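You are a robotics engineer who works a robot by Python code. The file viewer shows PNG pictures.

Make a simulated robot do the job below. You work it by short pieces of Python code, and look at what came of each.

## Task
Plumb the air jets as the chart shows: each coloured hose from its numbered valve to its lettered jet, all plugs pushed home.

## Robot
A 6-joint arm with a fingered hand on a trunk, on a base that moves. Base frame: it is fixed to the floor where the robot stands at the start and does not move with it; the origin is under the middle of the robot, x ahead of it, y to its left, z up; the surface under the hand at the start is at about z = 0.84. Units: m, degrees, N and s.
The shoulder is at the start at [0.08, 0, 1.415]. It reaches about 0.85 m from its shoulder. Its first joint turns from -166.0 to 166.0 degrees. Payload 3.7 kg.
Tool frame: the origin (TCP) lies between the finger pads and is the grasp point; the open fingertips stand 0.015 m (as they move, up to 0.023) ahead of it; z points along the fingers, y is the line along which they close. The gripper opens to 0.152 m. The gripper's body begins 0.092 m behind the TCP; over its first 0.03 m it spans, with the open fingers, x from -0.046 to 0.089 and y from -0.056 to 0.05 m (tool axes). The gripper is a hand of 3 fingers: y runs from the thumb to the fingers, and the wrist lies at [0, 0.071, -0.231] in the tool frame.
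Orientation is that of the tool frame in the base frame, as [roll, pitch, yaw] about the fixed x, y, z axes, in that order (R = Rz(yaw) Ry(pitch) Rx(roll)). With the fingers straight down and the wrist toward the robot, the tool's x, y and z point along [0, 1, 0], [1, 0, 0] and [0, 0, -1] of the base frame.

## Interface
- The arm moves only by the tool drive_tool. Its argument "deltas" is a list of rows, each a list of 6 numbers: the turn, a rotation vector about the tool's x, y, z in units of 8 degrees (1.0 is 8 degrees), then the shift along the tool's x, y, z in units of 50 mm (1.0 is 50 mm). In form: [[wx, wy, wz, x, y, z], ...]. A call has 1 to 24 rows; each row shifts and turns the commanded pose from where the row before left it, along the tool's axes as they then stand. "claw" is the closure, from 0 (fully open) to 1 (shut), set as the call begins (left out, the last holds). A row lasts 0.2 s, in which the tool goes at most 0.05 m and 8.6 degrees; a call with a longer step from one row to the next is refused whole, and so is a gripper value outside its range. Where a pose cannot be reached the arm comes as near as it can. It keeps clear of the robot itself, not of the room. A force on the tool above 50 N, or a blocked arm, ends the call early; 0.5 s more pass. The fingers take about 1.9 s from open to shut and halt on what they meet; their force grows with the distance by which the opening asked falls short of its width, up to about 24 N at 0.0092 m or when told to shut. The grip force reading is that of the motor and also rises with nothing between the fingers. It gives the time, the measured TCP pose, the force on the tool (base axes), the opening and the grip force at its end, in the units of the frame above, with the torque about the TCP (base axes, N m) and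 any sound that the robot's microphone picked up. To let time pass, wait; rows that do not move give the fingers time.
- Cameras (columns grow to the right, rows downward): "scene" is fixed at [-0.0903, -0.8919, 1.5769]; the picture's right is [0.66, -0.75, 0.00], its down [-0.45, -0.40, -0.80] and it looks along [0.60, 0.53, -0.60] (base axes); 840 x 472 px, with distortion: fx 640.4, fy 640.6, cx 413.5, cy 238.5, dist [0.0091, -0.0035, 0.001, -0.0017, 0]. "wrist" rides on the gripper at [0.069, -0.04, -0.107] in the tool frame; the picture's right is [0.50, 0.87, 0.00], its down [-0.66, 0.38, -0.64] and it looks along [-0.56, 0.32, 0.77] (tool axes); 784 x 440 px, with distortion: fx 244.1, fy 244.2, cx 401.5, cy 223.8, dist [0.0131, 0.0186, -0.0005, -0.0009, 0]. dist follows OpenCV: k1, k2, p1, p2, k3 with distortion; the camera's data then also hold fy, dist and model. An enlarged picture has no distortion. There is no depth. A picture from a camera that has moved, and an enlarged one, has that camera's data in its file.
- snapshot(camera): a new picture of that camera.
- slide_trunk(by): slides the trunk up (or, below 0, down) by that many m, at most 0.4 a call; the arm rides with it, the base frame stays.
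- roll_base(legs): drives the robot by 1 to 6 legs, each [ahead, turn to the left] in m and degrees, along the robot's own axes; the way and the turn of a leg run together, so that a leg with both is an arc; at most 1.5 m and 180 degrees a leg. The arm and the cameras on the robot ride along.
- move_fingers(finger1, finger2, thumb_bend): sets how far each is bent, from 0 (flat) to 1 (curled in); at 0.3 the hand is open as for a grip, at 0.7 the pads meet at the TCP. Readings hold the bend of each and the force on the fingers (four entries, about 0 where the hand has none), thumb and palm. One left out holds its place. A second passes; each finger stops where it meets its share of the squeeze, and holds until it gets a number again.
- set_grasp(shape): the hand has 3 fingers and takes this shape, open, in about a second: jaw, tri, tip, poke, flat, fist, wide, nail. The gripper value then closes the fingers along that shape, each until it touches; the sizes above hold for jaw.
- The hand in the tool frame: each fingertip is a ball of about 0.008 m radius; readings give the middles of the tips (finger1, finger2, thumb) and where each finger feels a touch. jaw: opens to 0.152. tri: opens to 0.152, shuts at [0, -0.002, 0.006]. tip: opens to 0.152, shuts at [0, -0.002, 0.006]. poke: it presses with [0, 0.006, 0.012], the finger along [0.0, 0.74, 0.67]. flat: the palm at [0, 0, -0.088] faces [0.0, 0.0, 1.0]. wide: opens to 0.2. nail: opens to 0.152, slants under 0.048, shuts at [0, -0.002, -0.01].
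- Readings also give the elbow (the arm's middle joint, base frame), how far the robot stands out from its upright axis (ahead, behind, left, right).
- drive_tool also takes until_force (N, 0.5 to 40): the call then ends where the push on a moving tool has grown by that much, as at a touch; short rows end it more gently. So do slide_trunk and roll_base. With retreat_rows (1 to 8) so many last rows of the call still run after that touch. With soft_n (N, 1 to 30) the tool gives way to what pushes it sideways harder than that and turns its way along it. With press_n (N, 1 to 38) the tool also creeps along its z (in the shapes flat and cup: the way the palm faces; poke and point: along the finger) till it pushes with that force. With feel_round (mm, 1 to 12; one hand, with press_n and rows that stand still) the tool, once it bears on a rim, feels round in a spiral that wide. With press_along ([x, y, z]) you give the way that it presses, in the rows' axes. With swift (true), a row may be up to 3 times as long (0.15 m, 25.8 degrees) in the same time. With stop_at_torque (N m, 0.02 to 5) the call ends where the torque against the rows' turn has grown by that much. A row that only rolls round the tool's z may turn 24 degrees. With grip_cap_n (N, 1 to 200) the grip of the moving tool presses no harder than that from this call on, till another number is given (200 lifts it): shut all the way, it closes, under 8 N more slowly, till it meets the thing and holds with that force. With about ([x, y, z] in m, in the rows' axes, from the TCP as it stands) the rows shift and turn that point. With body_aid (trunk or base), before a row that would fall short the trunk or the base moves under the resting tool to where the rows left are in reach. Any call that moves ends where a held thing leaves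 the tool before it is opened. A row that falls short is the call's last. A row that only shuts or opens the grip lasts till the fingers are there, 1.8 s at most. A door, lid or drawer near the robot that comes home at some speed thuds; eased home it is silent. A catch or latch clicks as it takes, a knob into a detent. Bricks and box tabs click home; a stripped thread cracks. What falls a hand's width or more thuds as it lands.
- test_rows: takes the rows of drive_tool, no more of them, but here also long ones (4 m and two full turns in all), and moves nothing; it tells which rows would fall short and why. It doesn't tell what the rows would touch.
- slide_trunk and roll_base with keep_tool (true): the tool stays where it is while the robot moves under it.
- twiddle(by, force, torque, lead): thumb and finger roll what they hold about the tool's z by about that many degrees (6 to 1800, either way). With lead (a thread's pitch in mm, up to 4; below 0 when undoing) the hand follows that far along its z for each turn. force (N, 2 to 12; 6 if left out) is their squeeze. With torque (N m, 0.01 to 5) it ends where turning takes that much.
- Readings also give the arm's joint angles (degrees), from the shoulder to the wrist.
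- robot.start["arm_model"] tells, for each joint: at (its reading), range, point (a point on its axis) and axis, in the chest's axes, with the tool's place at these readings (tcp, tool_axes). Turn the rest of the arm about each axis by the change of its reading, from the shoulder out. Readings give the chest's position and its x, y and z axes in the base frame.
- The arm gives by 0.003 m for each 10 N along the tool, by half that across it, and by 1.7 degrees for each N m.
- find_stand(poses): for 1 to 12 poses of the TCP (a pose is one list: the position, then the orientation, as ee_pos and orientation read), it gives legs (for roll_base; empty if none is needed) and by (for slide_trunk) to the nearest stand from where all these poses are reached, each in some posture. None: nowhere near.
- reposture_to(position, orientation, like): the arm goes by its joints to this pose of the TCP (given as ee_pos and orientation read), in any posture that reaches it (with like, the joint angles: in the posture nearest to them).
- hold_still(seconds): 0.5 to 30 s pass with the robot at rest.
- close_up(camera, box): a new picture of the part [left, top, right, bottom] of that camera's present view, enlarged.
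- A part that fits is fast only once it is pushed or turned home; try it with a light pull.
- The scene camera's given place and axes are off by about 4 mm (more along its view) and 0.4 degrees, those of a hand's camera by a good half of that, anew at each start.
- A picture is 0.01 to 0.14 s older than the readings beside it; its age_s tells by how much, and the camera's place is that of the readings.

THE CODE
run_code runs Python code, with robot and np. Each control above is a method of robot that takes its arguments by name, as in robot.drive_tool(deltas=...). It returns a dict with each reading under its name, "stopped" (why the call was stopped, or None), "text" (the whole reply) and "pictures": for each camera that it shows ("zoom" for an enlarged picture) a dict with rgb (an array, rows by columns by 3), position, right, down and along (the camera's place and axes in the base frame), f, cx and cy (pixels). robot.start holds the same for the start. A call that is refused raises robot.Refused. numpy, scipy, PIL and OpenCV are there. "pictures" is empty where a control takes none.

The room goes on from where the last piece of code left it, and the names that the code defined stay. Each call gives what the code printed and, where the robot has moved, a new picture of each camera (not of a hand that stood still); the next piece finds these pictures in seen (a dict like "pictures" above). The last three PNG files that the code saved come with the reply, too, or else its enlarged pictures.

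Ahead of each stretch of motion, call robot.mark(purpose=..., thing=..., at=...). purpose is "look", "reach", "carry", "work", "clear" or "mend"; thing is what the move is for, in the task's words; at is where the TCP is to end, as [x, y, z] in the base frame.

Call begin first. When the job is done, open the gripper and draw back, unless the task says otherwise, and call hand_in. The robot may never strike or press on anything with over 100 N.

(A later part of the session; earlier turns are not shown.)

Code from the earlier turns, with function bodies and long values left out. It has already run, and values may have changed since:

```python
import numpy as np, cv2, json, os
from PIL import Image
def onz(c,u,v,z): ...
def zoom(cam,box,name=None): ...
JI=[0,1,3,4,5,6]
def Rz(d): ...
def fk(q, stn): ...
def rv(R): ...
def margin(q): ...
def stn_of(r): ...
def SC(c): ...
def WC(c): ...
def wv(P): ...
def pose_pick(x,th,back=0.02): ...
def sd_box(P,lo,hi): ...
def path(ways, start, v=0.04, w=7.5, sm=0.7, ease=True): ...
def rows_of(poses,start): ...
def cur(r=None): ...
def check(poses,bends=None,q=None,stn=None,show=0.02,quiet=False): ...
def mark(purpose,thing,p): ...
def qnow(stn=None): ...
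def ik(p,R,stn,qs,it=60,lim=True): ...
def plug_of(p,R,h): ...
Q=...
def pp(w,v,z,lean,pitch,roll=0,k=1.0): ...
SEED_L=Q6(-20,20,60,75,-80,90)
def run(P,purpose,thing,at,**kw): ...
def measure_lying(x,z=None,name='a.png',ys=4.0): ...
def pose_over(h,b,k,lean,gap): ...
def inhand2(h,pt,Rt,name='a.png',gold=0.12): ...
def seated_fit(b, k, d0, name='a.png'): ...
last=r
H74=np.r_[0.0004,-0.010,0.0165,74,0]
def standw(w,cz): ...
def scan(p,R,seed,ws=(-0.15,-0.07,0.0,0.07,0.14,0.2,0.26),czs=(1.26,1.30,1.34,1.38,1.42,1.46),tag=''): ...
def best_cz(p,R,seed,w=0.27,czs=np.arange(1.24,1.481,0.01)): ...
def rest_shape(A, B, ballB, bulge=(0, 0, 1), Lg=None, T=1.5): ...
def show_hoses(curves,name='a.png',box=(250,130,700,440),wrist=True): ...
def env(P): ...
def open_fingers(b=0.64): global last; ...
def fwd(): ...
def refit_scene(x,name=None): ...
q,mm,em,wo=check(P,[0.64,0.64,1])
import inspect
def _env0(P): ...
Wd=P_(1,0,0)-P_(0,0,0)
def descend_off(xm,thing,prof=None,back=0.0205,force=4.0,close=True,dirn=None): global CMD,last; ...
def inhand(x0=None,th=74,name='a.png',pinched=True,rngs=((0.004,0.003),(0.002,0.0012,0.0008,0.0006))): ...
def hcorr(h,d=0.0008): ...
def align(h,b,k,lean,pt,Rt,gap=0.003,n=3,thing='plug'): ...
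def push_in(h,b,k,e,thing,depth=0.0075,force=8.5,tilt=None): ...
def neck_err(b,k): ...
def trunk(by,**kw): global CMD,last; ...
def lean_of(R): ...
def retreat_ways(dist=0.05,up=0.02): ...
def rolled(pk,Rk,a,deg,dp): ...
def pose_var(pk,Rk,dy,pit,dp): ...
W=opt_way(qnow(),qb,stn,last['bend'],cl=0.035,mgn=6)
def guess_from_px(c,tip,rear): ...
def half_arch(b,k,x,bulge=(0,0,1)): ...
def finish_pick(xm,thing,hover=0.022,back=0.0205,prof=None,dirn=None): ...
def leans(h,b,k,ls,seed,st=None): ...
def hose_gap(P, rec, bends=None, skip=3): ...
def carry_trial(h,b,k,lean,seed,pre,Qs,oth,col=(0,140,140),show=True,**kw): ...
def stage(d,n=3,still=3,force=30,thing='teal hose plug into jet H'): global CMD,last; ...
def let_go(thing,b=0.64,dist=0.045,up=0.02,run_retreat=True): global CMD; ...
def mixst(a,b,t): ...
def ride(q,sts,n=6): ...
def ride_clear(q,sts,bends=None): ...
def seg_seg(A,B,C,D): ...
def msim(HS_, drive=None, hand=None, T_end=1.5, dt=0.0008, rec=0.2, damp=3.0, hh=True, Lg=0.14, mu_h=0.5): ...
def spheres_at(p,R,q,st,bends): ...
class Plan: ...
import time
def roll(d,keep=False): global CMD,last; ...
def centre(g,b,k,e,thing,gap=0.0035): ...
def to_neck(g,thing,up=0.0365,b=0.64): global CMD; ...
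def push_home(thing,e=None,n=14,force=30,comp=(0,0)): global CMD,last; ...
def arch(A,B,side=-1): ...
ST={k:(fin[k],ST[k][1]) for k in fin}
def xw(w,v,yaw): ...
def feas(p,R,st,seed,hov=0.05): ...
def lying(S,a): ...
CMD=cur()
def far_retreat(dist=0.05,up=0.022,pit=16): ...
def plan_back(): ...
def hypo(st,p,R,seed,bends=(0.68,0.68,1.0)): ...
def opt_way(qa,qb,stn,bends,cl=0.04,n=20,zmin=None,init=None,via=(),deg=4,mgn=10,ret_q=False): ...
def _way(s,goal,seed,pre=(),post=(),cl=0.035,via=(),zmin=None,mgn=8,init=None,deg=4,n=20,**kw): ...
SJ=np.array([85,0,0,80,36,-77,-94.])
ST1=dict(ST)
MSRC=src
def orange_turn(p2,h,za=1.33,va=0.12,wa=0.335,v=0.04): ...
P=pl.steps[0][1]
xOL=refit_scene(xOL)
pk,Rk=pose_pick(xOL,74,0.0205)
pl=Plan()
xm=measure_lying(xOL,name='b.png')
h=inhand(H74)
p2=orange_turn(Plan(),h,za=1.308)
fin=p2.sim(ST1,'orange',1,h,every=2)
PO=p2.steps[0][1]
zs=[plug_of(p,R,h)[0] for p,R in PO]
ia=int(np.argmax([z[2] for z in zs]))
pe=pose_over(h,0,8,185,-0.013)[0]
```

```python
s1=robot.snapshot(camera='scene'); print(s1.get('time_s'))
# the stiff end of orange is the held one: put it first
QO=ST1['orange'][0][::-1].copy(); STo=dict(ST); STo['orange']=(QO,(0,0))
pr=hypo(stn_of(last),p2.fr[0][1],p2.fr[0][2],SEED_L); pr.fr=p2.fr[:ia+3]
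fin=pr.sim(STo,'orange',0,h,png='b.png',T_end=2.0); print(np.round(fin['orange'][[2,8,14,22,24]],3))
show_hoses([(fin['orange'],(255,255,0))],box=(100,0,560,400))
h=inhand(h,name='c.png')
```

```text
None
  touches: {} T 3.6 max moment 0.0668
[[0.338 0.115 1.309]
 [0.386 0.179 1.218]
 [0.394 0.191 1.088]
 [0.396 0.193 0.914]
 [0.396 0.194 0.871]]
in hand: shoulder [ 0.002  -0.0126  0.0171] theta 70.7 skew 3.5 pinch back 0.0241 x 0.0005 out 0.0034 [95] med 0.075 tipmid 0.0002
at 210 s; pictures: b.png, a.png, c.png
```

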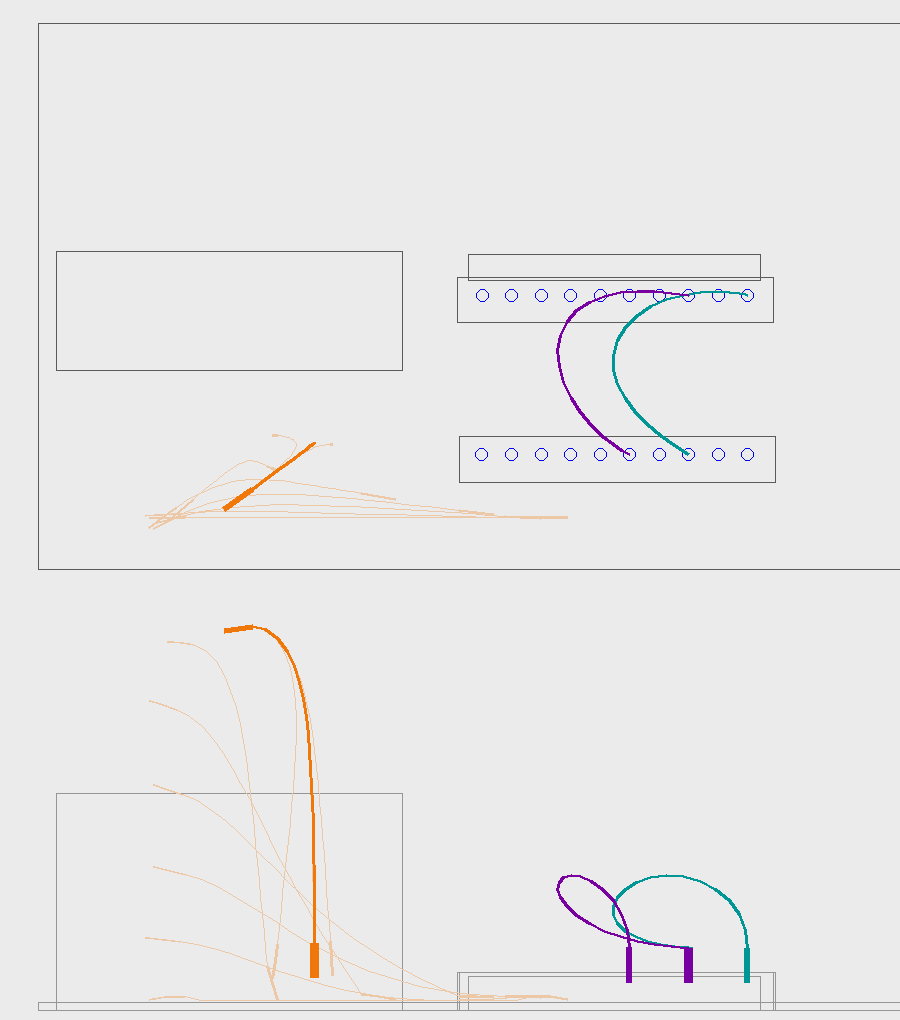

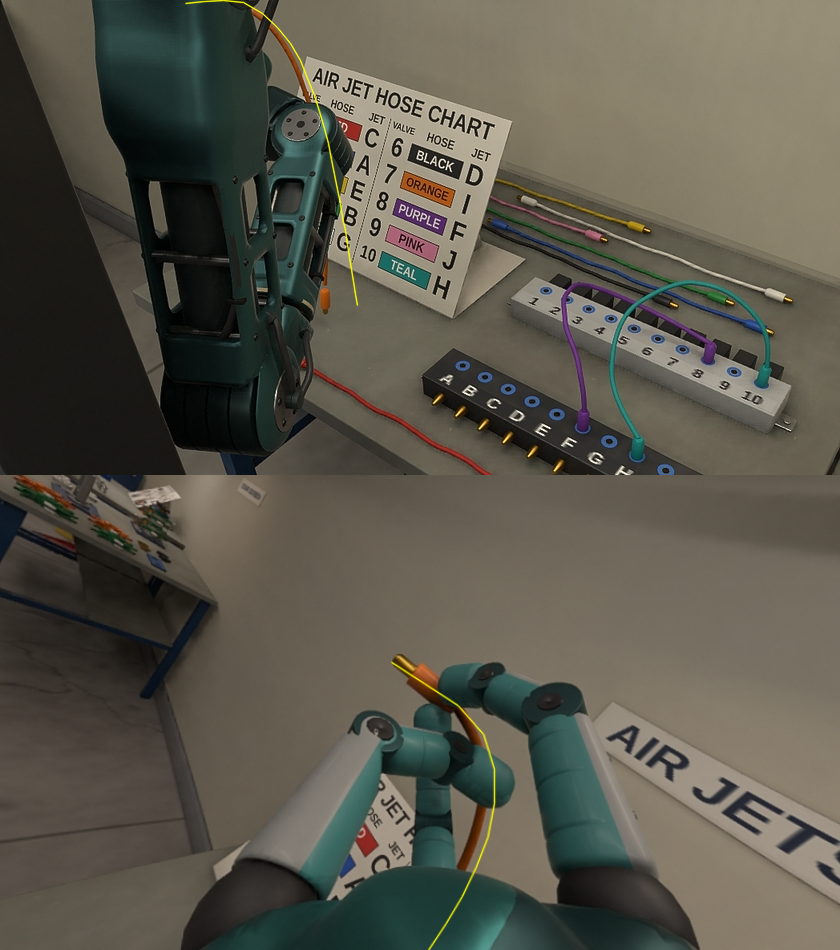

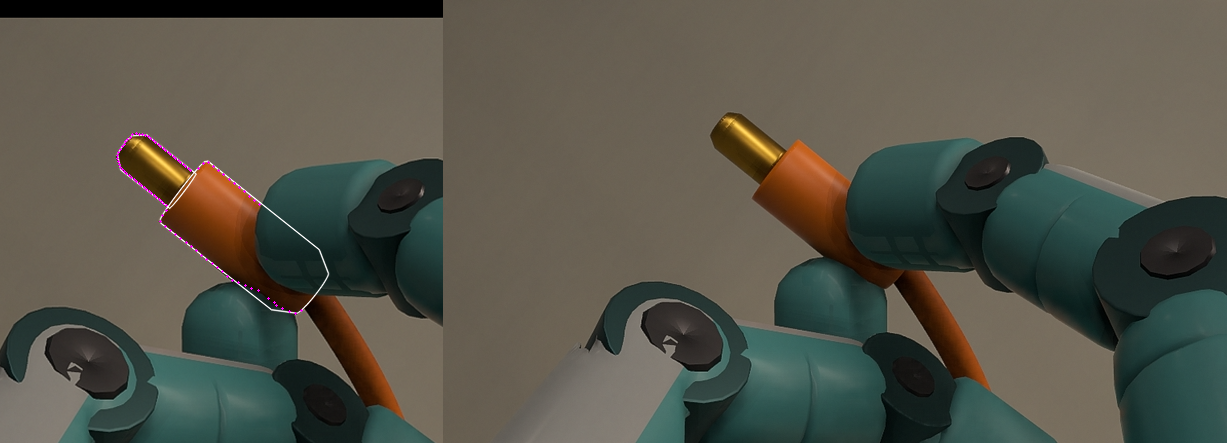

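```python
ims=[]
for i in range(8):
    ims.append(robot.snapshot(camera='scene')['pictures']['scene']['rgb'][120:340,200:420]); time.sleep(0.12)
Image.fromarray(np.vstack([np.hstack(ims[:4]),np.hstack(ims[4:])])).resize((1320,660)).save('b.png')
src=inspect.getsource(opt_way).replace("        if zmin is not None:","        EL=(np.array([b[2][len(HS)+3] for b in B])-[stn[0],stn[1],0])@Rb; r.append(np.maximum(np.minimum(0.075,e0+ts[:,0]*0.1)-sd_box(EL,[-0.25,-0.09,0],[-0.06,0.09,1.7]),0)/0.002)\n        if zmin is not None:").replace("    def res(x):","    e0=sd_box(((body_pts(qa,stn,HS)[2][len(HS)+3]-[stn[0],stn[1],0])@Rb)[None],[-0.25,-0.09,0],[-0.06,0.09,1.7])[0]\n    def res(x):")
stn=stn_of(last)
for f in p2.fr[ia-2:ia+14]:
    pts=fk(f[3],stn)[2]; print(np.round(f[3][JI]),np.round((pts[2]-[stn[0],stn[1],0])@Rz(stn[2]),3),np.round((pts[3]-[stn[0],stn[1],0])@Rz(stn[2]),3))
print(last['elbow'],fk(qnow(),stn)[2])
```

```text
[-54. -13. 137.  65. -46.  46.] [ 0.055 -0.035  1.125] [0.107 0.038 1.144]
[-50. -13. 138.  70. -49.  36.] [ 0.051 -0.035  1.126] [0.108 0.034 1.145]
[-45. -15. 139.  75. -53.  26.] [ 0.043 -0.037  1.127] [0.105 0.026 1.145]
[-39. -17. 139.  81. -58.  15.] [ 0.028 -0.041  1.129] [0.098 0.015 1.144]
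[-31. -20. 139.  86. -63.   3.] [ 0.007 -0.043  1.133] [0.084 0.003 1.143]
[-21. -24. 138.  91. -69.  -9.] [-0.021 -0.039  1.14 ] [ 0.064 -0.006  1.142]
[-11. -28. 136.  95. -75. -20.] [-0.049 -0.024  1.149] [ 0.04  -0.007  1.141]
[  0. -32. 134.  98. -81. -30.] [-0.072  0.001  1.158] [0.017 0.    1.142]
[ 11. -35. 132.  99. -86. -38.] [-0.086  0.032  1.167] [-0.001  0.015  1.142]
[ 21. -38. 129. 100. -91. -46.] [-0.09   0.065  1.175] [-0.011  0.035  1.141]
[ 31. -40. 126.  99. -95. -53.] [-0.084  0.098  1.18 ] [-0.014  0.056  1.14 ]
[ 41. -40. 123.  98. -98. -59.] [-0.068  0.128  1.183] [-0.008  0.076  1.137]
[  51.  -41.  119.   96. -102.  -65.] [-0.043  0.152  1.183] [0.004 0.093 1.133]
[  61.  -40.  115.   92. -105.  -70.] [-0.012  0.167  1.18 ] [0.023 0.103 1.125]
[  70.  -37.  111.   88. -107.  -75.] [0.02  0.169 1.173] [0.043 0.103 1.116]
[  78.  -35.  107.   84. -108.  -79.] [0.045 0.161 1.165] [0.06  0.093 1.106]
[0.0875, -0.4436, 1.1329] [[ 0.157  -0.3946  1.5639]
 [ 0.1569 -0.3947  1.4657]
 [ 0.0871 -0.443   1.1333]
 [ 0.1614 -0.3917  1.1424]
 [ 0.2901 -0.3028  1.2272]
 [ 0.2772 -0.235   1.2389]]
at 215 s; pictures: b.png
```

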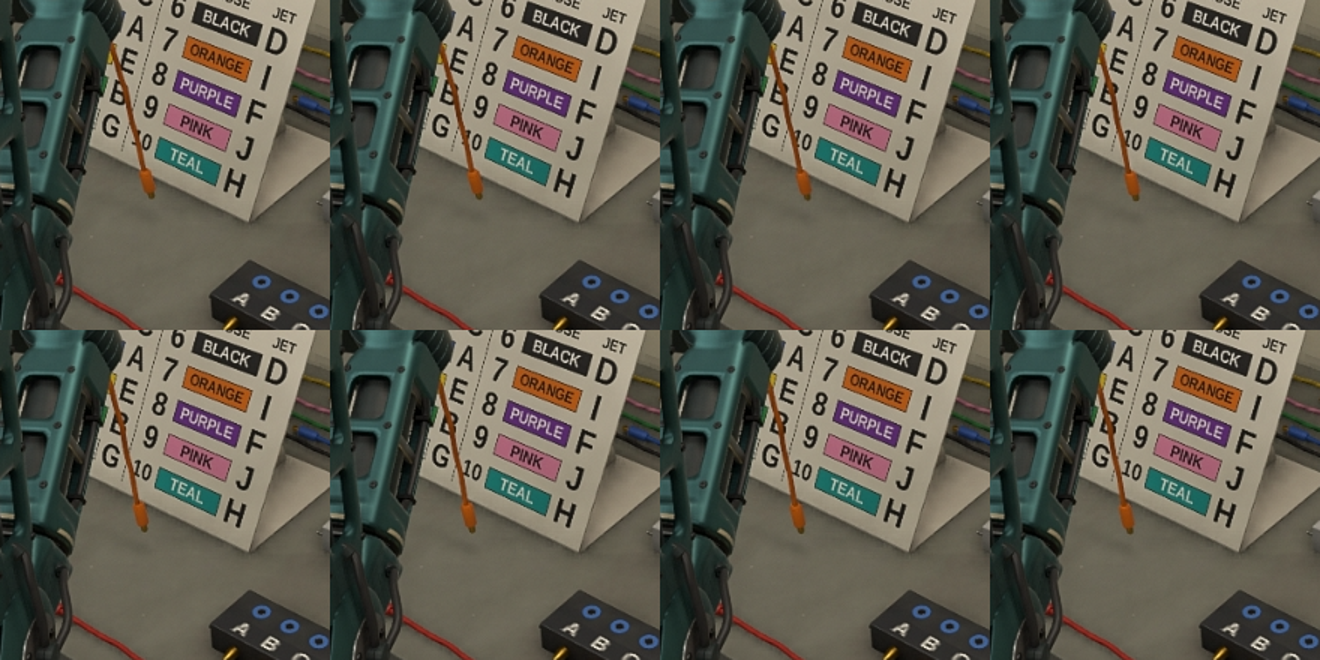

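```python
exec(src); OSRC=src
h=inhand(h,name='c.png'); STo['orange']=(fin['orange'],(0,0))
def orange_rest(p2,h,w1=0.36,w2=0.35):
    p,R=p2.pose; ph,Rh=pose_over(h,0,8,185,0.011)
    vias=[(0.35,[w1,0.30,1.17],[0.01,0.02,0.015]),(0.7,[w2,0.55,1.04],[0.01,0.02,0.015])]
    p2.way((ph+[0,0,0.035]-Wd*0.008,Rh),SJ,pre=[(p+[0,0,-0.035],R,0.3)],post=[(ph,Rh,0.5)],via=vias,deg=5,n=24,v=0.04); return p2
p2=orange_rest(Plan(),h); fin2=p2.sim(STo,'orange',0,h,every=2); p2.show(h,2); print(p2.ok,fin2['orange'][[-3,-1]])
print(robot.test_rows(deltas=rows_of(p2.steps[0][1][:24],CMD))['text'])
```

```text
in hand: shoulder [ 0.0023 -0.0122  0.018 ] theta 68.4 skew 4.2 pinch back 0.0242 x 0.0006 out 0.0034 [91] med 0.071 tipmid 0.0002
rows 26 ikerr 0.0000 margin 7 (13, [57, -20, 105, 70, -108, -88]) max dq 10 end [77, 3, 83, 28, -80, -89] {'plugH': (0.0195, 'f1.tip', 25), 'h_teal': (0.0209, 'f1.tip', 25)}
  touches: {'orange/f2.0': (2.1, 3.8), 'orange/f2.1': (3.7, 4.2), 'purple/orange': (4.3, 4.3)} T 5.7 max moment 0.1185
0.0 [0.323 0.089 1.309] [-0.53 -0.85  0.02] 235 [-30 -20 139  87 -65   3]
0.4 [0.323 0.089 1.292] [-0.53 -0.85  0.02] 235 [-31 -21 136  89 -63  -2]
0.8 [0.335 0.103 1.268] [-0.53 -0.85 -0.04] 237 [-23 -21 130  92 -71 -10]
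1.2 [0.358 0.151 1.24 ] [-0.47 -0.85 -0.22] 242 [ -4 -18 123  93 -90 -27]
1.6 [0.363 0.205 1.208] [-0.32 -0.87 -0.37] 244 [  11  -17  115   90 -102  -47]
2.0 [0.367 0.254 1.172] [-0.1  -0.87 -0.48] 242 [  26  -18  110   85 -106  -66]
2.4 [0.375 0.304 1.133] [ 0.13 -0.8  -0.59] 234 [  41  -19  107   78 -107  -79]
2.8 [0.385 0.363 1.095] [ 0.29 -0.66 -0.69] 224 [  57  -20  105   70 -108  -88]
3.2 [0.385 0.433 1.06 ] [ 0.36 -0.5  -0.79] 213 [  71  -18  105   62 -107  -93]
3.6 [0.372 0.506 1.03 ] [ 0.34 -0.35 -0.87] 203 [  82  -14  103   54 -107  -94]
4.0 [0.354 0.579 1.004] [ 0.25 -0.24 -0.94] 197 [  87   -8  101   46 -106  -94]
4.4 [0.356 0.65  0.973] [ 0.12 -0.12 -0.99] 192 [ 84  -1  96  36 -99 -92]
4.8 [0.374 0.694 0.93 ] [ 0.01 -0.01 -1.  ] 186 [ 78   2  90  29 -86 -88]
5.2 [0.381 0.698 0.902] [-0. -0. -1.] 185 [ 77   3  83  28 -80 -89]
True [[0.3248 0.3571 0.8463]
 [0.3658 0.37   0.8462]]
every row is in reach
fingertips at the last pose, as now bent (base frame): [[0.437, -0.643, 0.951], [0.442, -0.664, 0.952], [0.407, -0.659, 0.989]]
at 217 s; pictures: scene, wrist, c.png, a.png
```

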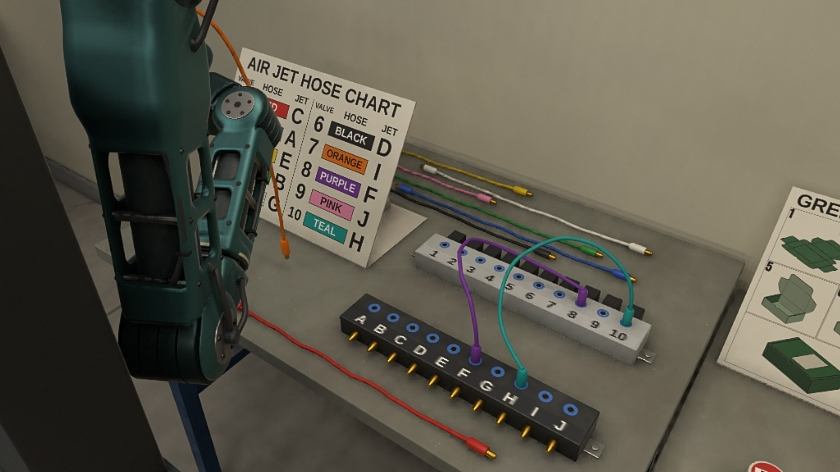

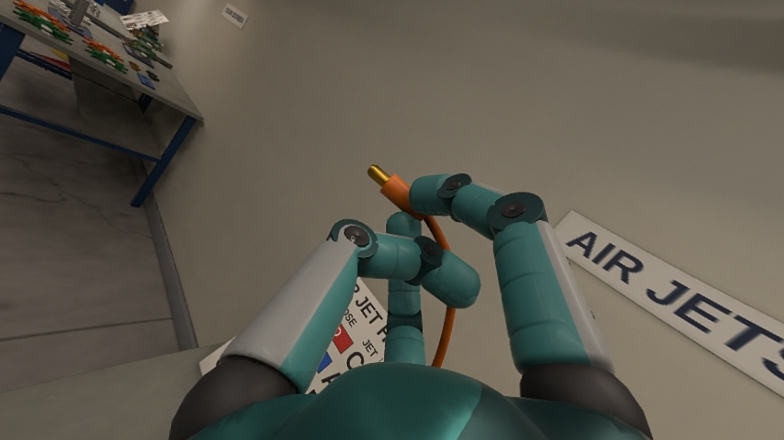

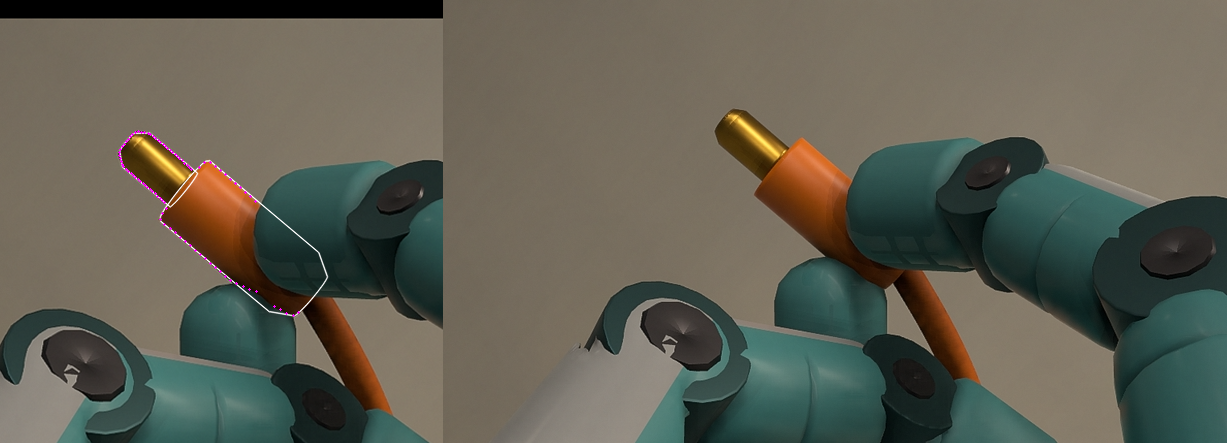

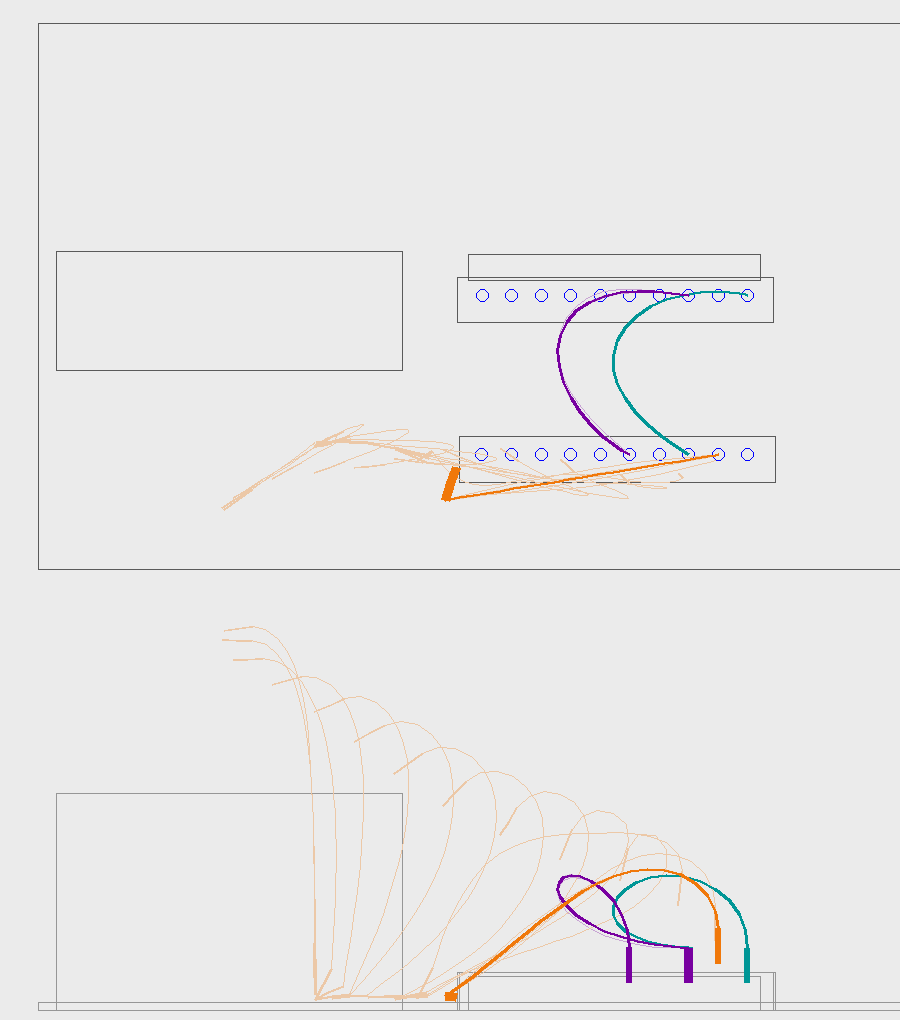

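```python
stn=stn_of(last); q0=qnow(); best=None
def elbow_gap(q,st):
    return sd_box(((fk(q,st)[2][2]-[st[0],st[1],0])@Rz(st[2]))[None],[-0.25,-0.09,0],[-0.06,0.09,1.7])[0]
for lean in (135,150):
  for pit in (0,15):
    for ro in (-60,-40,-20,20,40,60):
        p,R,_=pp(0.29,0.04,1.15,lean,pit,ro); q,e=ik(p,R,stn,q0,it=15,lim=False); c=np.linalg.norm(rv(R@CMD[1].T))
        if e<1e-3 and margin(q)>8 and elbow_gap(q,stn)>0.08 and (best is None or c<best[0]): best=(c,lean,pit,ro,q,p,R)
print(best[:4],np.round(best[4]))
Q=[q0*(1-t)+best[4]*t for t in np.linspace(0,1,9)[1:]]; W=[fk(q,stn)[:2] for q in Q]; W=[w+(0.45 if i<2 else 0.9,) for i,w in enumerate(W)]
P=path(W,CMD,v=0.035,w=7); _,mm,em,wo=check(P); print([round(elbow_gap(q,stn),3) for q in Q],[np.round(plug_of(p,R,h)[0],3).tolist() for p,R in P])
assert mm>2 and min(v[0] for v in wo.values())>0.03
run(P,'mend','orange hose: rest its lower plug on the table',P[-1][0])
h=inhand(h,name='c.png')
```

```text
Traceback (most recent call last):
  File "code131", line 9, in <module>
    print(best[:4],np.round(best[4]))
          ~~~~^^^^
TypeError: 'NoneType' object is not subscriptable
at 217 s; pictures: none, as the robot has not moved
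```

```python
for bw in (0.035,-0.05,-0.12):
  st=standw(bw,stn[3])
  for (w_,v_,z_) in ((0.29,0.04,1.17),(0.25,0.10,1.15),(0.24,0.25,1.12),(0.28,0.42,1.08)):
    o=[]
    az=np.degrees(np.arctan2(-(v_-0.19),w_-0.40))%360
    for pit in (0,20,40):
      b=None
      for ro in range(-90,91,15):
        p,R,_=pp(w_,v_,z_,az,pit,ro); q,e=ik(p,R,st,np.array([0,-5,0,115,40,-90,-20.]),it=20,lim=False); m=min(margin(q),(elbow_gap(q,st)-0.07)*500)
        if e<1e-3 and (b is None or m>b[0]): b=(round(m),pit,ro,np.round(q[JI]).astype(int).tolist())
      o.append(b)
    print(bw,(w_,v_,z_),round(az),o)
```

```text
0.035 (0.29, 0.04, 1.17) 126 [(-17, 0, 45, [-129, 0, 83, 181, -45, 157]), (-4, 20, 45, [-135, 3, 84, 168, -35, 174]), (-1, 40, 15, [-150, 17, 63, 146, -5, 173])]
0.035 (0.25, 0.1, 1.15) 149 [(-5, 0, 45, [-134, 0, 77, 169, -51, 145]), (4, 20, 45, [-141, 5, 71, 160, -36, 157]), (-3, 40, 45, [-149, 7, 71, 147, -26, 175])]
0.035 (0.24, 0.25, 1.12) 201 [(29, 0, -90, [-86, -23, 61, 135, -51, -28]), (28, 20, -90, [-85, -16, 51, 136, -32, -41]), (23, 40, -90, [-84, -10, 40, 141, -11, -56])]
0.035 (0.28, 0.42, 1.08) 242 [(54, 0, -60, [-87, -12, 63, 92, -46, -12]), (52, 20, -75, [-82, -14, 67, 94, -39, -37]), (56, 40, -75, [-77, -9, 58, 99, -21, -51])]
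-0.05 (0.29, 0.04, 1.17) 126 [(-13, 0, 30, [-123, 2, 88, 177, -44, 148]), (2, 20, 30, [-130, 5, 88, 162, -34, 163]), (15, 40, 0, [-144, 18, 61, 143, 2, 157])]
-0.05 (0.25, 0.1, 1.15) 149 [(-1, 0, 30, [-126, 3, 79, 165, -51, 132]), (9, 20, 45, [-133, -1, 91, 155, -50, 160]), (19, 40, 15, [-145, 18, 52, 144, -4, 145])]
-0.05 (0.24, 0.25, 1.12) 201 [(36, 0, 15, [-124, 10, 48, 128, -38, 82]), (29, 20, -90, [-85, -16, 70, 135, -50, -36]), (26, 40, -90, [-84, -9, 58, 138, -29, -49])]
-0.05 (0.28, 0.42, 1.08) 242 [(59, 0, -45, [-89, -7, 71, 90, -49, -5]), (57, 20, -60, [-82, -9, 75, 95, -42, -31]), (61, 40, -60, [-75, -5, 66, 102, -24, -45])]
-0.12 (0.29, 0.04, 1.17) 126 [(-12, 0, 15, [-119, 4, 88, 176, -40, 135]), (4, 20, 15, [-127, 8, 87, 160, -29, 149]), (18, 40, 0, [-137, 14, 73, 141, -7, 154])]
-0.12 (0.25, 0.1, 1.15) 149 [(0, 0, 30, [-121, -6, 104, 164, -65, 140]), (13, 20, 30, [-128, 3, 89, 151, -46, 145]), (25, 40, 15, [-137, 14, 63, 139, -13, 143])]
-0.12 (0.24, 0.25, 1.12) 201 [(41, 0, 15, [-118, 7, 63, 123, -50, 80]), (39, 20, 15, [-121, 16, 41, 122, -18, 85]), (29, 40, 30, [-133, 15, 31, 111, 6, 120])]
-0.12 (0.28, 0.42, 1.08) 242 [(61, 0, -30, [-91, -5, 76, 88, -49, 4]), (60, 20, -45, [-82, -6, 80, 95, -42, -22]), (59, 40, -45, [-74, -2, 70, 105, -23, -36])]
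at 217 s; pictures: none, as the robot has not moved
```

```python
print(fk(qnow(),stn)[0],cur()[0])
import types
used=set()
for n,f in list(globals().items()):
    if isinstance(f,types.FunctionType) and f.__module__ in (None,'__main__',__name__):
        import dis
        def walk(co):
            for i in dis.get_instructions(co):
                if i.opname=='LOAD_GLOBAL' and i.argval in globals() and not isinstance(globals()[i.argval],(types.FunctionType,types.ModuleType,type)): used.add(i.argval)
            for k in co.co_consts:
                if isinstance(k,types.CodeType): walk(k)
        walk(f.__code__)
print(sorted(used))
```

```text
[ 0.3343 -0.0778  1.3022] [ 0.3343 -0.0778  1.3022]
['AXn', 'BHI', 'BLO', 'BOXES', 'CH', 'CMD', 'CT0', 'CTP', 'CTR', 'CTR0', 'DIM', 'DOWN_', 'ED', 'FB', 'FILLED', 'FJ1', 'FJ2', 'FTP', 'H74', 'HOSES', 'HP', 'JI', 'JN', 'LH', 'LOG', 'MOM', 'NECK', 'NH', 'OBS', 'PH', 'PIN', 'PT', 'RAD', 'RING', 'RNG', 'Rk', 'S0', 'SEED_L', 'SEG', 'SJ', 'SPN', 'TA', 'TA_', 'TH', 'TP', 'Vd', 'Vv', 'WR', 'Wd', 'Wv', 'X', 'ZONE', 'ZP', 'ZT', 'Zv', 'ca_', 'dgtsv', 'ks', 'last', 'names', 'pk', 'q0', 'robot', 'sa_', 'seeds', 'stn']
at 217 s; pictures: none, as the robot has not moved
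```

```python
am=robot.start['arm_model']; print(am.keys() if isinstance(am,dict) else am[:1])
js=am['joints'] if isinstance(am,dict) and 'joints' in am else None
print(js, robot.start.get('joint angles'))
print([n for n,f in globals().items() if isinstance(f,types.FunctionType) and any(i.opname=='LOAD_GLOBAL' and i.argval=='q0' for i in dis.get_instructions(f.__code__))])
```

```text
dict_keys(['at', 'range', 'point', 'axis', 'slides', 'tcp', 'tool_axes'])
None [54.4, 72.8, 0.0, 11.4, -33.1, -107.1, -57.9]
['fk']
at 217 s; pictures: none, as the robot has not moved
```

```python
QREF=np.array(am['at'],float); print(QREF)
exec(inspect.getsource(fk).replace('q0[i]','QREF[i]'))
stn=stn_of(last); print(fk(qnow(),stn)[0],cur()[0],np.degrees(rv(fk(qnow(),stn)[1]@cur()[1].T)))
for bw in (0.035,-0.05,-0.12):
  st=standw(bw,stn[3])
  for (w_,v_,z_) in ((0.29,0.04,1.17),(0.25,0.10,1.15),(0.24,0.25,1.12),(0.28,0.42,1.08)):
    o=[]
    az=np.degrees(np.arctan2(-(v_-0.19),w_-0.40))%360
    for pit in (0,20,40):
      b=None
      for ro in range(-90,91,15):
        p,R,_=pp(w_,v_,z_,az,pit,ro); q,e=ik(p,R,st,np.array([0,-5,0,115,40,-90,-20.]),it=20,lim=False); m=min(margin(q),(elbow_gap(q,st)-0.07)*500)
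        if e<1e-3 and (b is None or m>b[0]): b=(round(m),pit,ro,np.round(q[JI]).astype(int).tolist())
      o.append(b)
    print(bw,(w_,v_,z_),round(az),o)
```

```text
[  54.43   72.84    0.     11.4   -33.14 -107.14  -57.86]
[ 0.3343 -0.0778  1.3022] [ 0.3343 -0.0778  1.3022] [-0.0014 -0.0009 -0.0004]
0.035 (0.29, 0.04, 1.17) 126 [(12, 0, -90, [-62, -22, 127, 67, -34, 27]), (12, 20, -90, [-64, -20, 135, 35, -49, 46]), (6, 40, -90, [-71, -15, 141, 14, -69, 52])]
0.035 (0.25, 0.1, 1.15) 149 [(5, 0, -60, [-32, -16, 142, 76, -98, 61]), (-4, 20, -60, [-46, -14, 151, 53, -101, 63]), (-3, 40, -75, [-52, -22, 150, 37, -92, 37])]
0.035 (0.24, 0.25, 1.12) 201 [(-42, 0, -15, [-31, 13, 128, 135, -157, 130]), (-47, 20, -15, [-34, 8, 147, 119, -162, 119]), (-46, 40, -90, [0, 0, 114, 61, -161, -45])]
0.035 (0.28, 0.42, 1.08) 242 [(-34, 0, 0, [-25, 1, 136, -99, -149, -125]), (-33, 20, 15, [-23, -12, 155, -70, -148, -91]), (-20, 40, 15, [9, -21, 162, -27, -135, -81])]
-0.05 (0.29, 0.04, 1.17) 126 [(19, 0, -90, [-42, -13, 120, 77, -53, 22]), (19, 20, -90, [-44, -11, 128, 52, -64, 31]), (13, 40, -90, [-49, -7, 134, 31, -77, 36])]
-0.05 (0.25, 0.1, 1.15) 149 [(16, 0, -90, [-17, -12, 115, 92, -99, 13]), (13, 20, -90, [-18, -11, 124, 77, -102, 9]), (12, 40, -90, [-23, -11, 133, 60, -103, 4])]
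-0.05 (0.24, 0.25, 1.12) 201 [(-49, 0, -30, [-17, 21, 109, 131, -164, 104]), (-49, 20, -90, [-1, 16, 84, 67, -164, -30]), (-44, 40, -90, [0, 14, 96, 52, -159, -54])]
-0.05 (0.28, 0.42, 1.08) 242 [(-25, 0, 45, [-44, -6, 127, -90, -140, -61]), (-22, 20, -90, [0, 41, 33, -41, -137, -142]), (-10, 40, 45, [-26, -22, 151, -42, -125, -29])]
-0.12 (0.29, 0.04, 1.17) 126 [(36, 0, -90, [-32, -4, 111, 80, -63, 20]), (28, 20, -90, [-34, -2, 119, 59, -71, 26]), (22, 40, -90, [-38, 1, 125, 39, -81, 28])]
-0.12 (0.25, 0.1, 1.15) 149 [(12, 0, -90, [-13, 0, 104, 93, -103, 14]), (10, 20, -90, [-14, 0, 113, 78, -105, 8]), (8, 40, -90, [-17, 0, 122, 62, -107, 1])]
-0.12 (0.24, 0.25, 1.12) 201 [(-48, 0, -90, [-1, 34, 46, 54, -163, -38]), (-41, 20, 90, [-52, 41, 42, -11, -156, 90]), (-38, 40, 90, [-53, 35, 62, -17, -153, 95])]
-0.12 (0.28, 0.42, 1.08) 242 [(-14, 0, 75, [-45, -4, 104, -88, -129, -19]), (-12, 20, 75, [-43, -7, 116, -73, -127, -6]), (-6, 40, 60, [-30, -13, 136, -50, -121, -14])]
at 217 s; pictures: none, as the robot has not moved
```

```python
exec(MSRC.replace("    print('  touches:'","    global MOMS; MOMS=mom\n    print('  touches:'")); MSRC=MSRC.replace("    print('  touches:'","    global MOMS; MOMS=mom\n    print('  touches:'")
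p,R=CMD; fin,_=msim({'orange':STo['orange']},('orange',0,[(0,)+plug_of(p,R,h),(0.5,)+plug_of(p,R,h)]),T_end=2); STo['orange']=(fin['orange'],(0,0)); print(MOMS[-1],fin['orange'][-1])
def route_down(h,bw=-0.09):
    p2=Plan(); ph,Rh=pose_over(h,0,8,185,0.011)
    p2.way(pp(0.40,0.02,1.12,105,15,-60),np.array([-50,-5,0,120,40,-60,40.]),pre=[(CMD[0]+[0,0,-0.03],CMD[1],0.4)],v=0.04)
    p2.roll(bw)
    vias=[(0.25,[0.29,0.10,0.99],[0.01,0.02,0.015],[-0.25,-0.3,-0.92],0.1),(0.5,[0.29,0.33,0.98],[0.01,0.02,0.015],[-0.2,0.1,-0.97],0.1),(0.78,[0.33,0.57,1.0],[0.01,0.02,0.015],[0,0.25,-0.97],0.1)]
    p2.way((ph+[0,0,0.035]-Wd*0.008,Rh),SJ,post=[(ph,Rh,0.5)],via=vias,deg=6,n=28,v=0.04); return p2
p2=route_down(h); fin2=p2.sim(STo,'orange',0,h,every=2); p2.show(h,2); print(p2.ok,fin2['orange'][[-3,-1]],np.round(MOMS[::2],3))
```

```text
touches: {} T 0.5 max moment 0.0642
0.06072127837799347 [0.3879 0.1925 0.8653]
rows 12 ikerr 0.0000 margin 10 (0, [-31, -21, 137, 87, -63, 1]) max dq 13 end [-63, 3, 123, 9, -66, 99] {}
ride {} 
rows 27 ikerr 0.0000 margin 15 (15, [24, -17, 124, 17, -100, -57]) max dq 13 end [57, 12, 71, 26, -68, -72] {'plugH': (0.0195, 'f1.tip', 26), 'h_teal': (0.0209, 'f1.tip', 26)}
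  touches: {} T 11.0 max moment 0.0683
0.0 [0.323 0.089 1.309] [-0.53 -0.85  0.02] 235 [-30 -20 139  87 -65   3]
0.4 [0.324 0.088 1.288] [-0.53 -0.85  0.01] 235 [-31 -21 135  88 -63  -2]
0.8 [0.344 0.072 1.257] [-0.49 -0.87 -0.01] 232 [-35 -20 135  78 -59  11]
1.2 [0.37  0.05  1.219] [-0.42 -0.91 -0.06] 226 [-42 -15 135  58 -56  36]
1.6 [0.389 0.029 1.178] [-0.33 -0.94 -0.12] 220 [-50  -9 133  38 -57  62]
2.0 [0.399 0.009 1.139] [-0.22 -0.96 -0.19] 212 [-58  -2 129  19 -61  85]
2.4 [ 0.4   -0.003  1.113] [-0.13 -0.96 -0.24] 205 [-63   3 123   9 -66  99]
3.1 [ 0.397 -0.004  1.113] [-0.13 -0.96 -0.24] 205 [-63   3 123   9 -66  99]
3.5 [ 0.373 -0.004  1.113] [-0.13 -0.96 -0.24] 205 [-63   3 123   9 -66  99]
3.8 [ 0.337 -0.004  1.113] [-0.13 -0.96 -0.24] 205 [-63   3 123   9 -66  99]
4.2 [ 0.302 -0.005  1.113] [-0.13 -0.96 -0.24] 205 [-63   3 123   9 -66  99]
4.6 [ 0.278 -0.005  1.113] [-0.13 -0.96 -0.24] 205 [-63   3 123   9 -66  99]
5.1 [ 0.274 -0.005  1.113] [-0.13 -0.96 -0.24] 205 [-63   3 123   9 -66  99]
5.5 [0.277 0.01  1.085] [-0.18 -0.91 -0.39] 204 [-62   0 121   9 -66  88]
5.9 [0.275 0.026 1.046] [-0.23 -0.79 -0.56] 206 [-61  -4 118   9 -65  72]
6.3 [0.276 0.048 1.009] [-0.26 -0.65 -0.72] 209 [-58  -8 114   9 -65  55]
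6.7 [0.285 0.089 0.978] [-0.26 -0.46 -0.85] 212 [-50 -11 113  11 -69  35]
7.1 [0.296 0.153 0.954] [-0.28 -0.24 -0.93] 216 [-36 -14 115  12 -78  11]
7.5 [0.298 0.23  0.948] [-0.3  -0.08 -0.95] 220 [-17 -16 119  14 -89 -15]
7.9 [0.294 0.305 0.957] [-0.29 -0.01 -0.96] 222 [  4 -17 122  15 -97 -38]
8.3 [0.296 0.38  0.971] [-0.21  0.01 -0.98] 218 [  24  -17  124   17 -100  -57]
8.7 [0.309 0.456 0.978] [-0.1   0.06 -0.99] 209 [ 39 -15 121  19 -96 -69]
9.1 [0.326 0.534 0.977] [-0.01  0.11 -0.99] 200 [ 49 -11 115  22 -88 -74]
9.5 [0.345 0.607 0.968] [ 0.03  0.11 -0.99] 192 [ 55  -4 104  24 -82 -75]
9.9 [0.367 0.674 0.945] [ 0.02  0.03 -1.  ] 187 [ 58   6  87  25 -78 -71]
10.3 [0.379 0.698 0.912] [ 0.  0. -1.] 185 [ 57  11  74  25 -71 -71]
11.0 [0.381 0.698 0.902] [-0. -0. -1.] 185 [ 57  12  71  26 -68 -72]
True [[0.3878 0.3291 0.848 ]
 [0.3901 0.2863 0.8446]] [0.061 0.06  0.054 0.041 0.026 0.02  0.017 0.017 0.017 0.018 0.027 0.03  0.032 0.031 0.03  0.03  0.031 0.03  0.031 0.031 0.033 0.039 0.04  0.06  0.063 0.061
 0.056 0.053 0.053 0.053 0.053 0.053]
at 217 s; pictures: a.png
```

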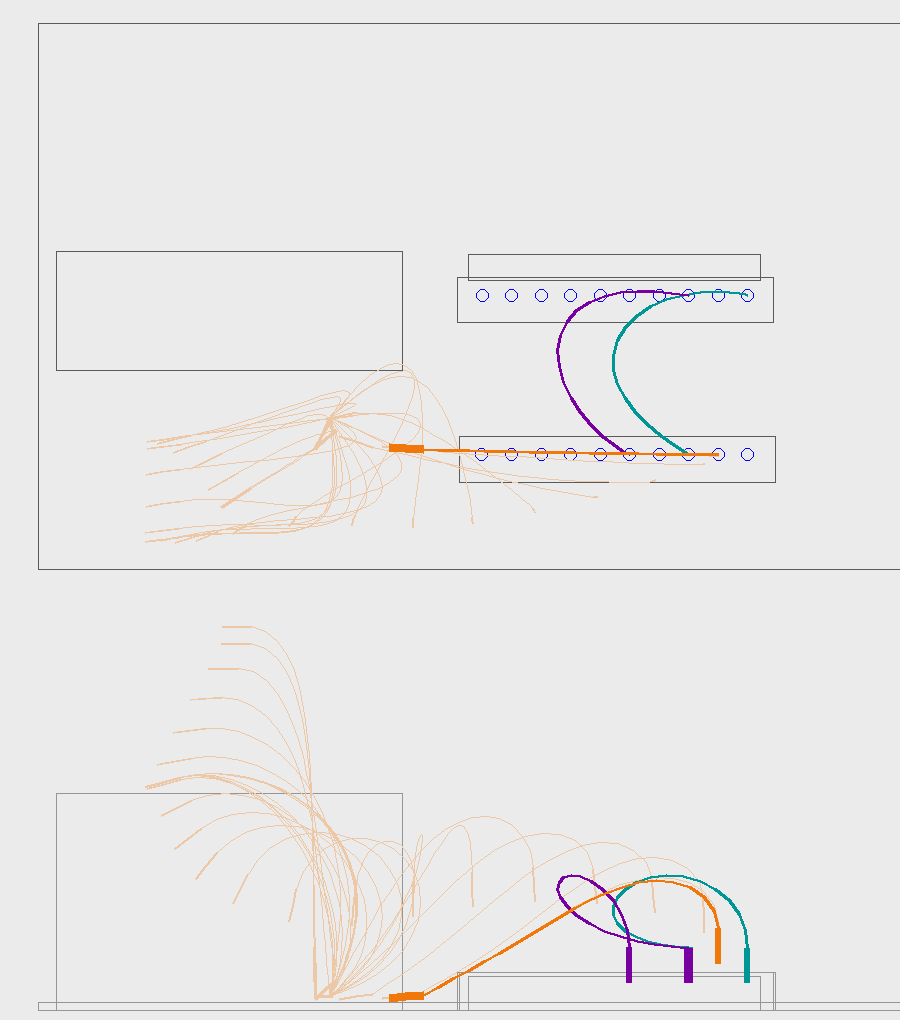

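```python
pe=pose_over(h,0,8,185,-0.013)[0]
run(p2.steps[0][1],'carry','orange hose plug to jet I',pe); r=roll(p2.steps[1][1])
h=inhand(h,name='c.png')
i=int(round(5.0/0.2)); show_hoses([(p2.rec['orange'][i],(255,255,0))],box=(100,0,560,400))
```

```text
err mm [-0.5  1.1 -0.7] deg [ 0.16 -0.02  0.21]
stopped: None | time_s 220.2 | ee_pos [0.39, 0.0271, 1.1215] | force [0.4, 0.5, -0.5] | wrist_torque [0.04, 0.0, 0.03] | bend [0.69, 0.69, 1.0] | finger forces [10.5, 10.7, 0.0, 0.1, 0.1, 0.0] | joint angles [-63.3, 3.0, 0.0, 123.3, 8.8, -65.6, 98.9] | chest position [0.0772, -0.4018, 1.4656]
   extra: {'touch': [[0.0057, 0.0082, 0.01], [-0.0056, 0.0083, 0.0091], None], "joints allow a turn about the tool's z of": [50.0, -70.0]}
stopped: None | time_s 221.6 | ee_pos [0.2714, 0.015, 1.121] | force [0.5, -1.3, 0.5] | finger forces [10.6, 10.7, 0.1, 0.1, 0.1, 0.0] | robot x, y, heading [-0.0472, -0.4106, 4.9] | chest position [-0.0388, -0.4112, 1.4642]
   extra: {'touch': [[0.0062, 0.0086, 0.01], [-0.0058, 0.007, 0.009], None]}
  base w,v [-0.0808  0.405 ] heading 5.1
in hand: shoulder [ 0.0021 -0.0126  0.0174] theta 70.0 skew 3.6 pinch back 0.0243 x 0.0005 out 0.0034 [92] med 0.101 tipmid 0.0002
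at 222 s; pictures: scene, wrist, c.png, a.png
```

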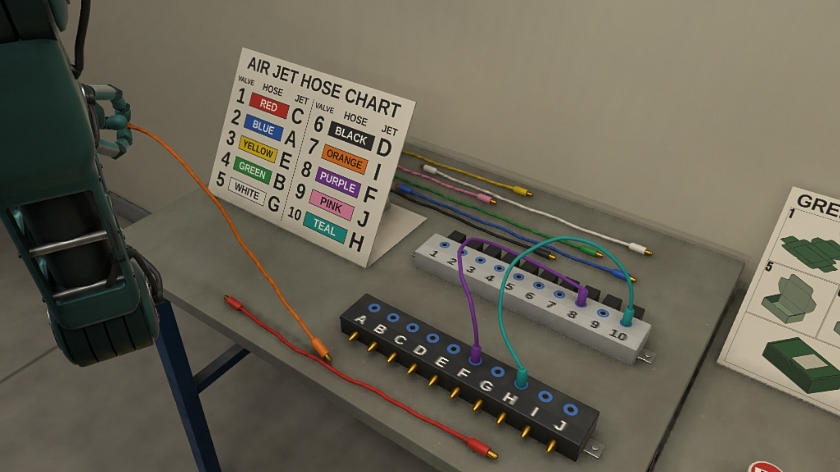

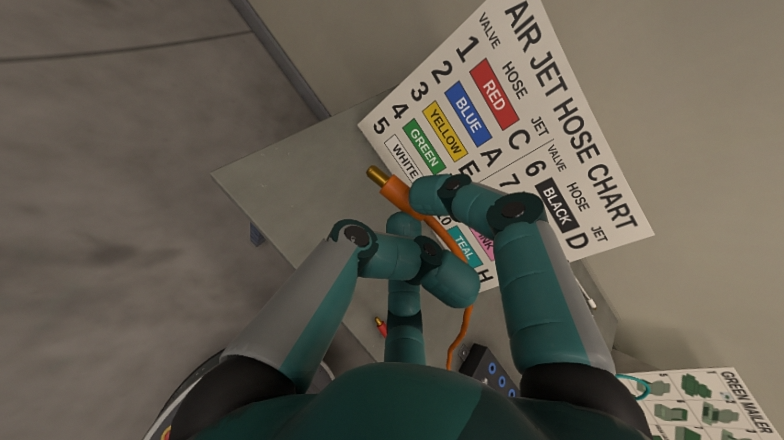

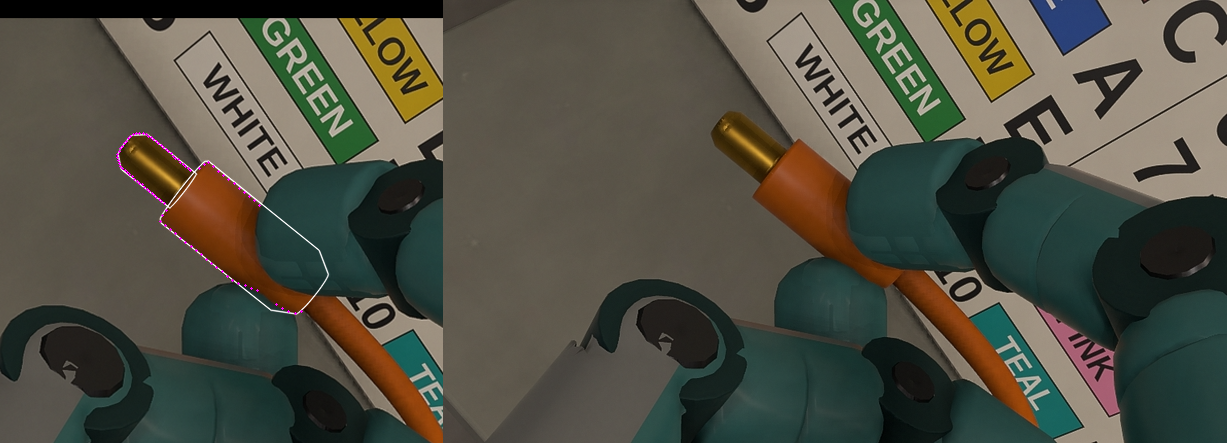

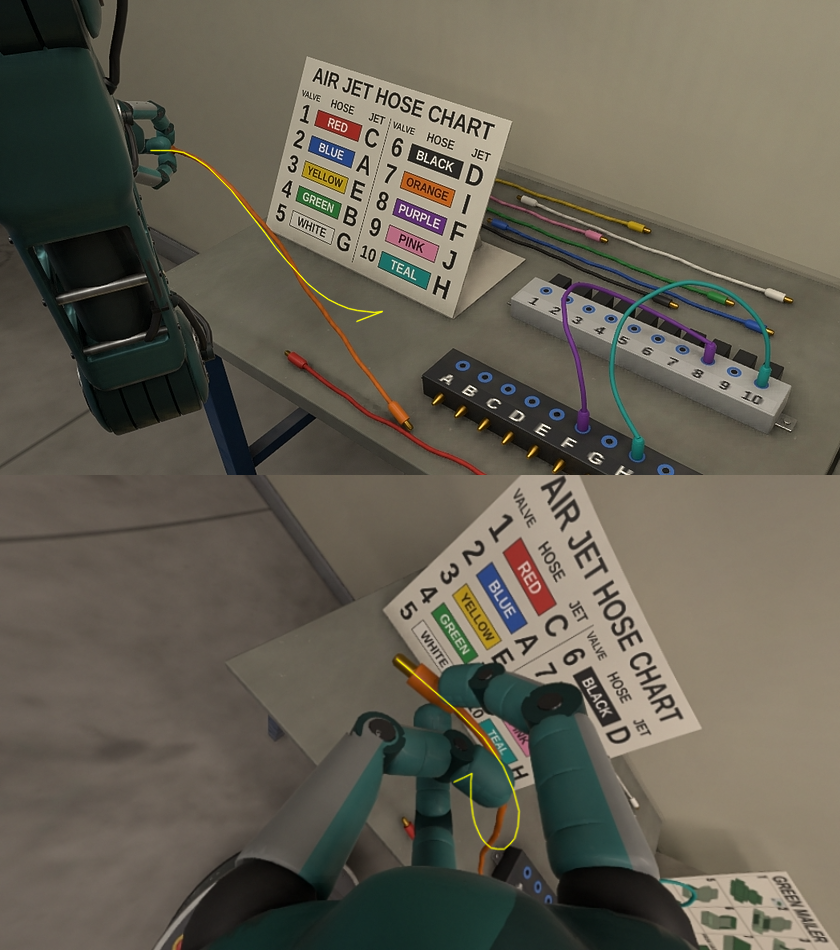

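```python
z=zoom('scene',(270,300,380,390)); z2=zoom('scene',(100,80,260,260)); 
Image.fromarray(np.hstack([cv2.resize(z['rgb'],(733,600)),cv2.resize(z2['rgb'],(533,600))])).save('a.png')
c=SC(robot.snapshot(camera='scene')['pictures']['scene'])
print(wv(onz(c,331,361,0.843)),wv(onz(c,314,340,0.8466)),wv(onz(c,314,340,0.865)))
```

```text
[0.2814 0.398  0.843 ] [0.296  0.3506 0.8466] [0.2839 0.3639 0.865 ]
at 227 s; pictures: a.png
```

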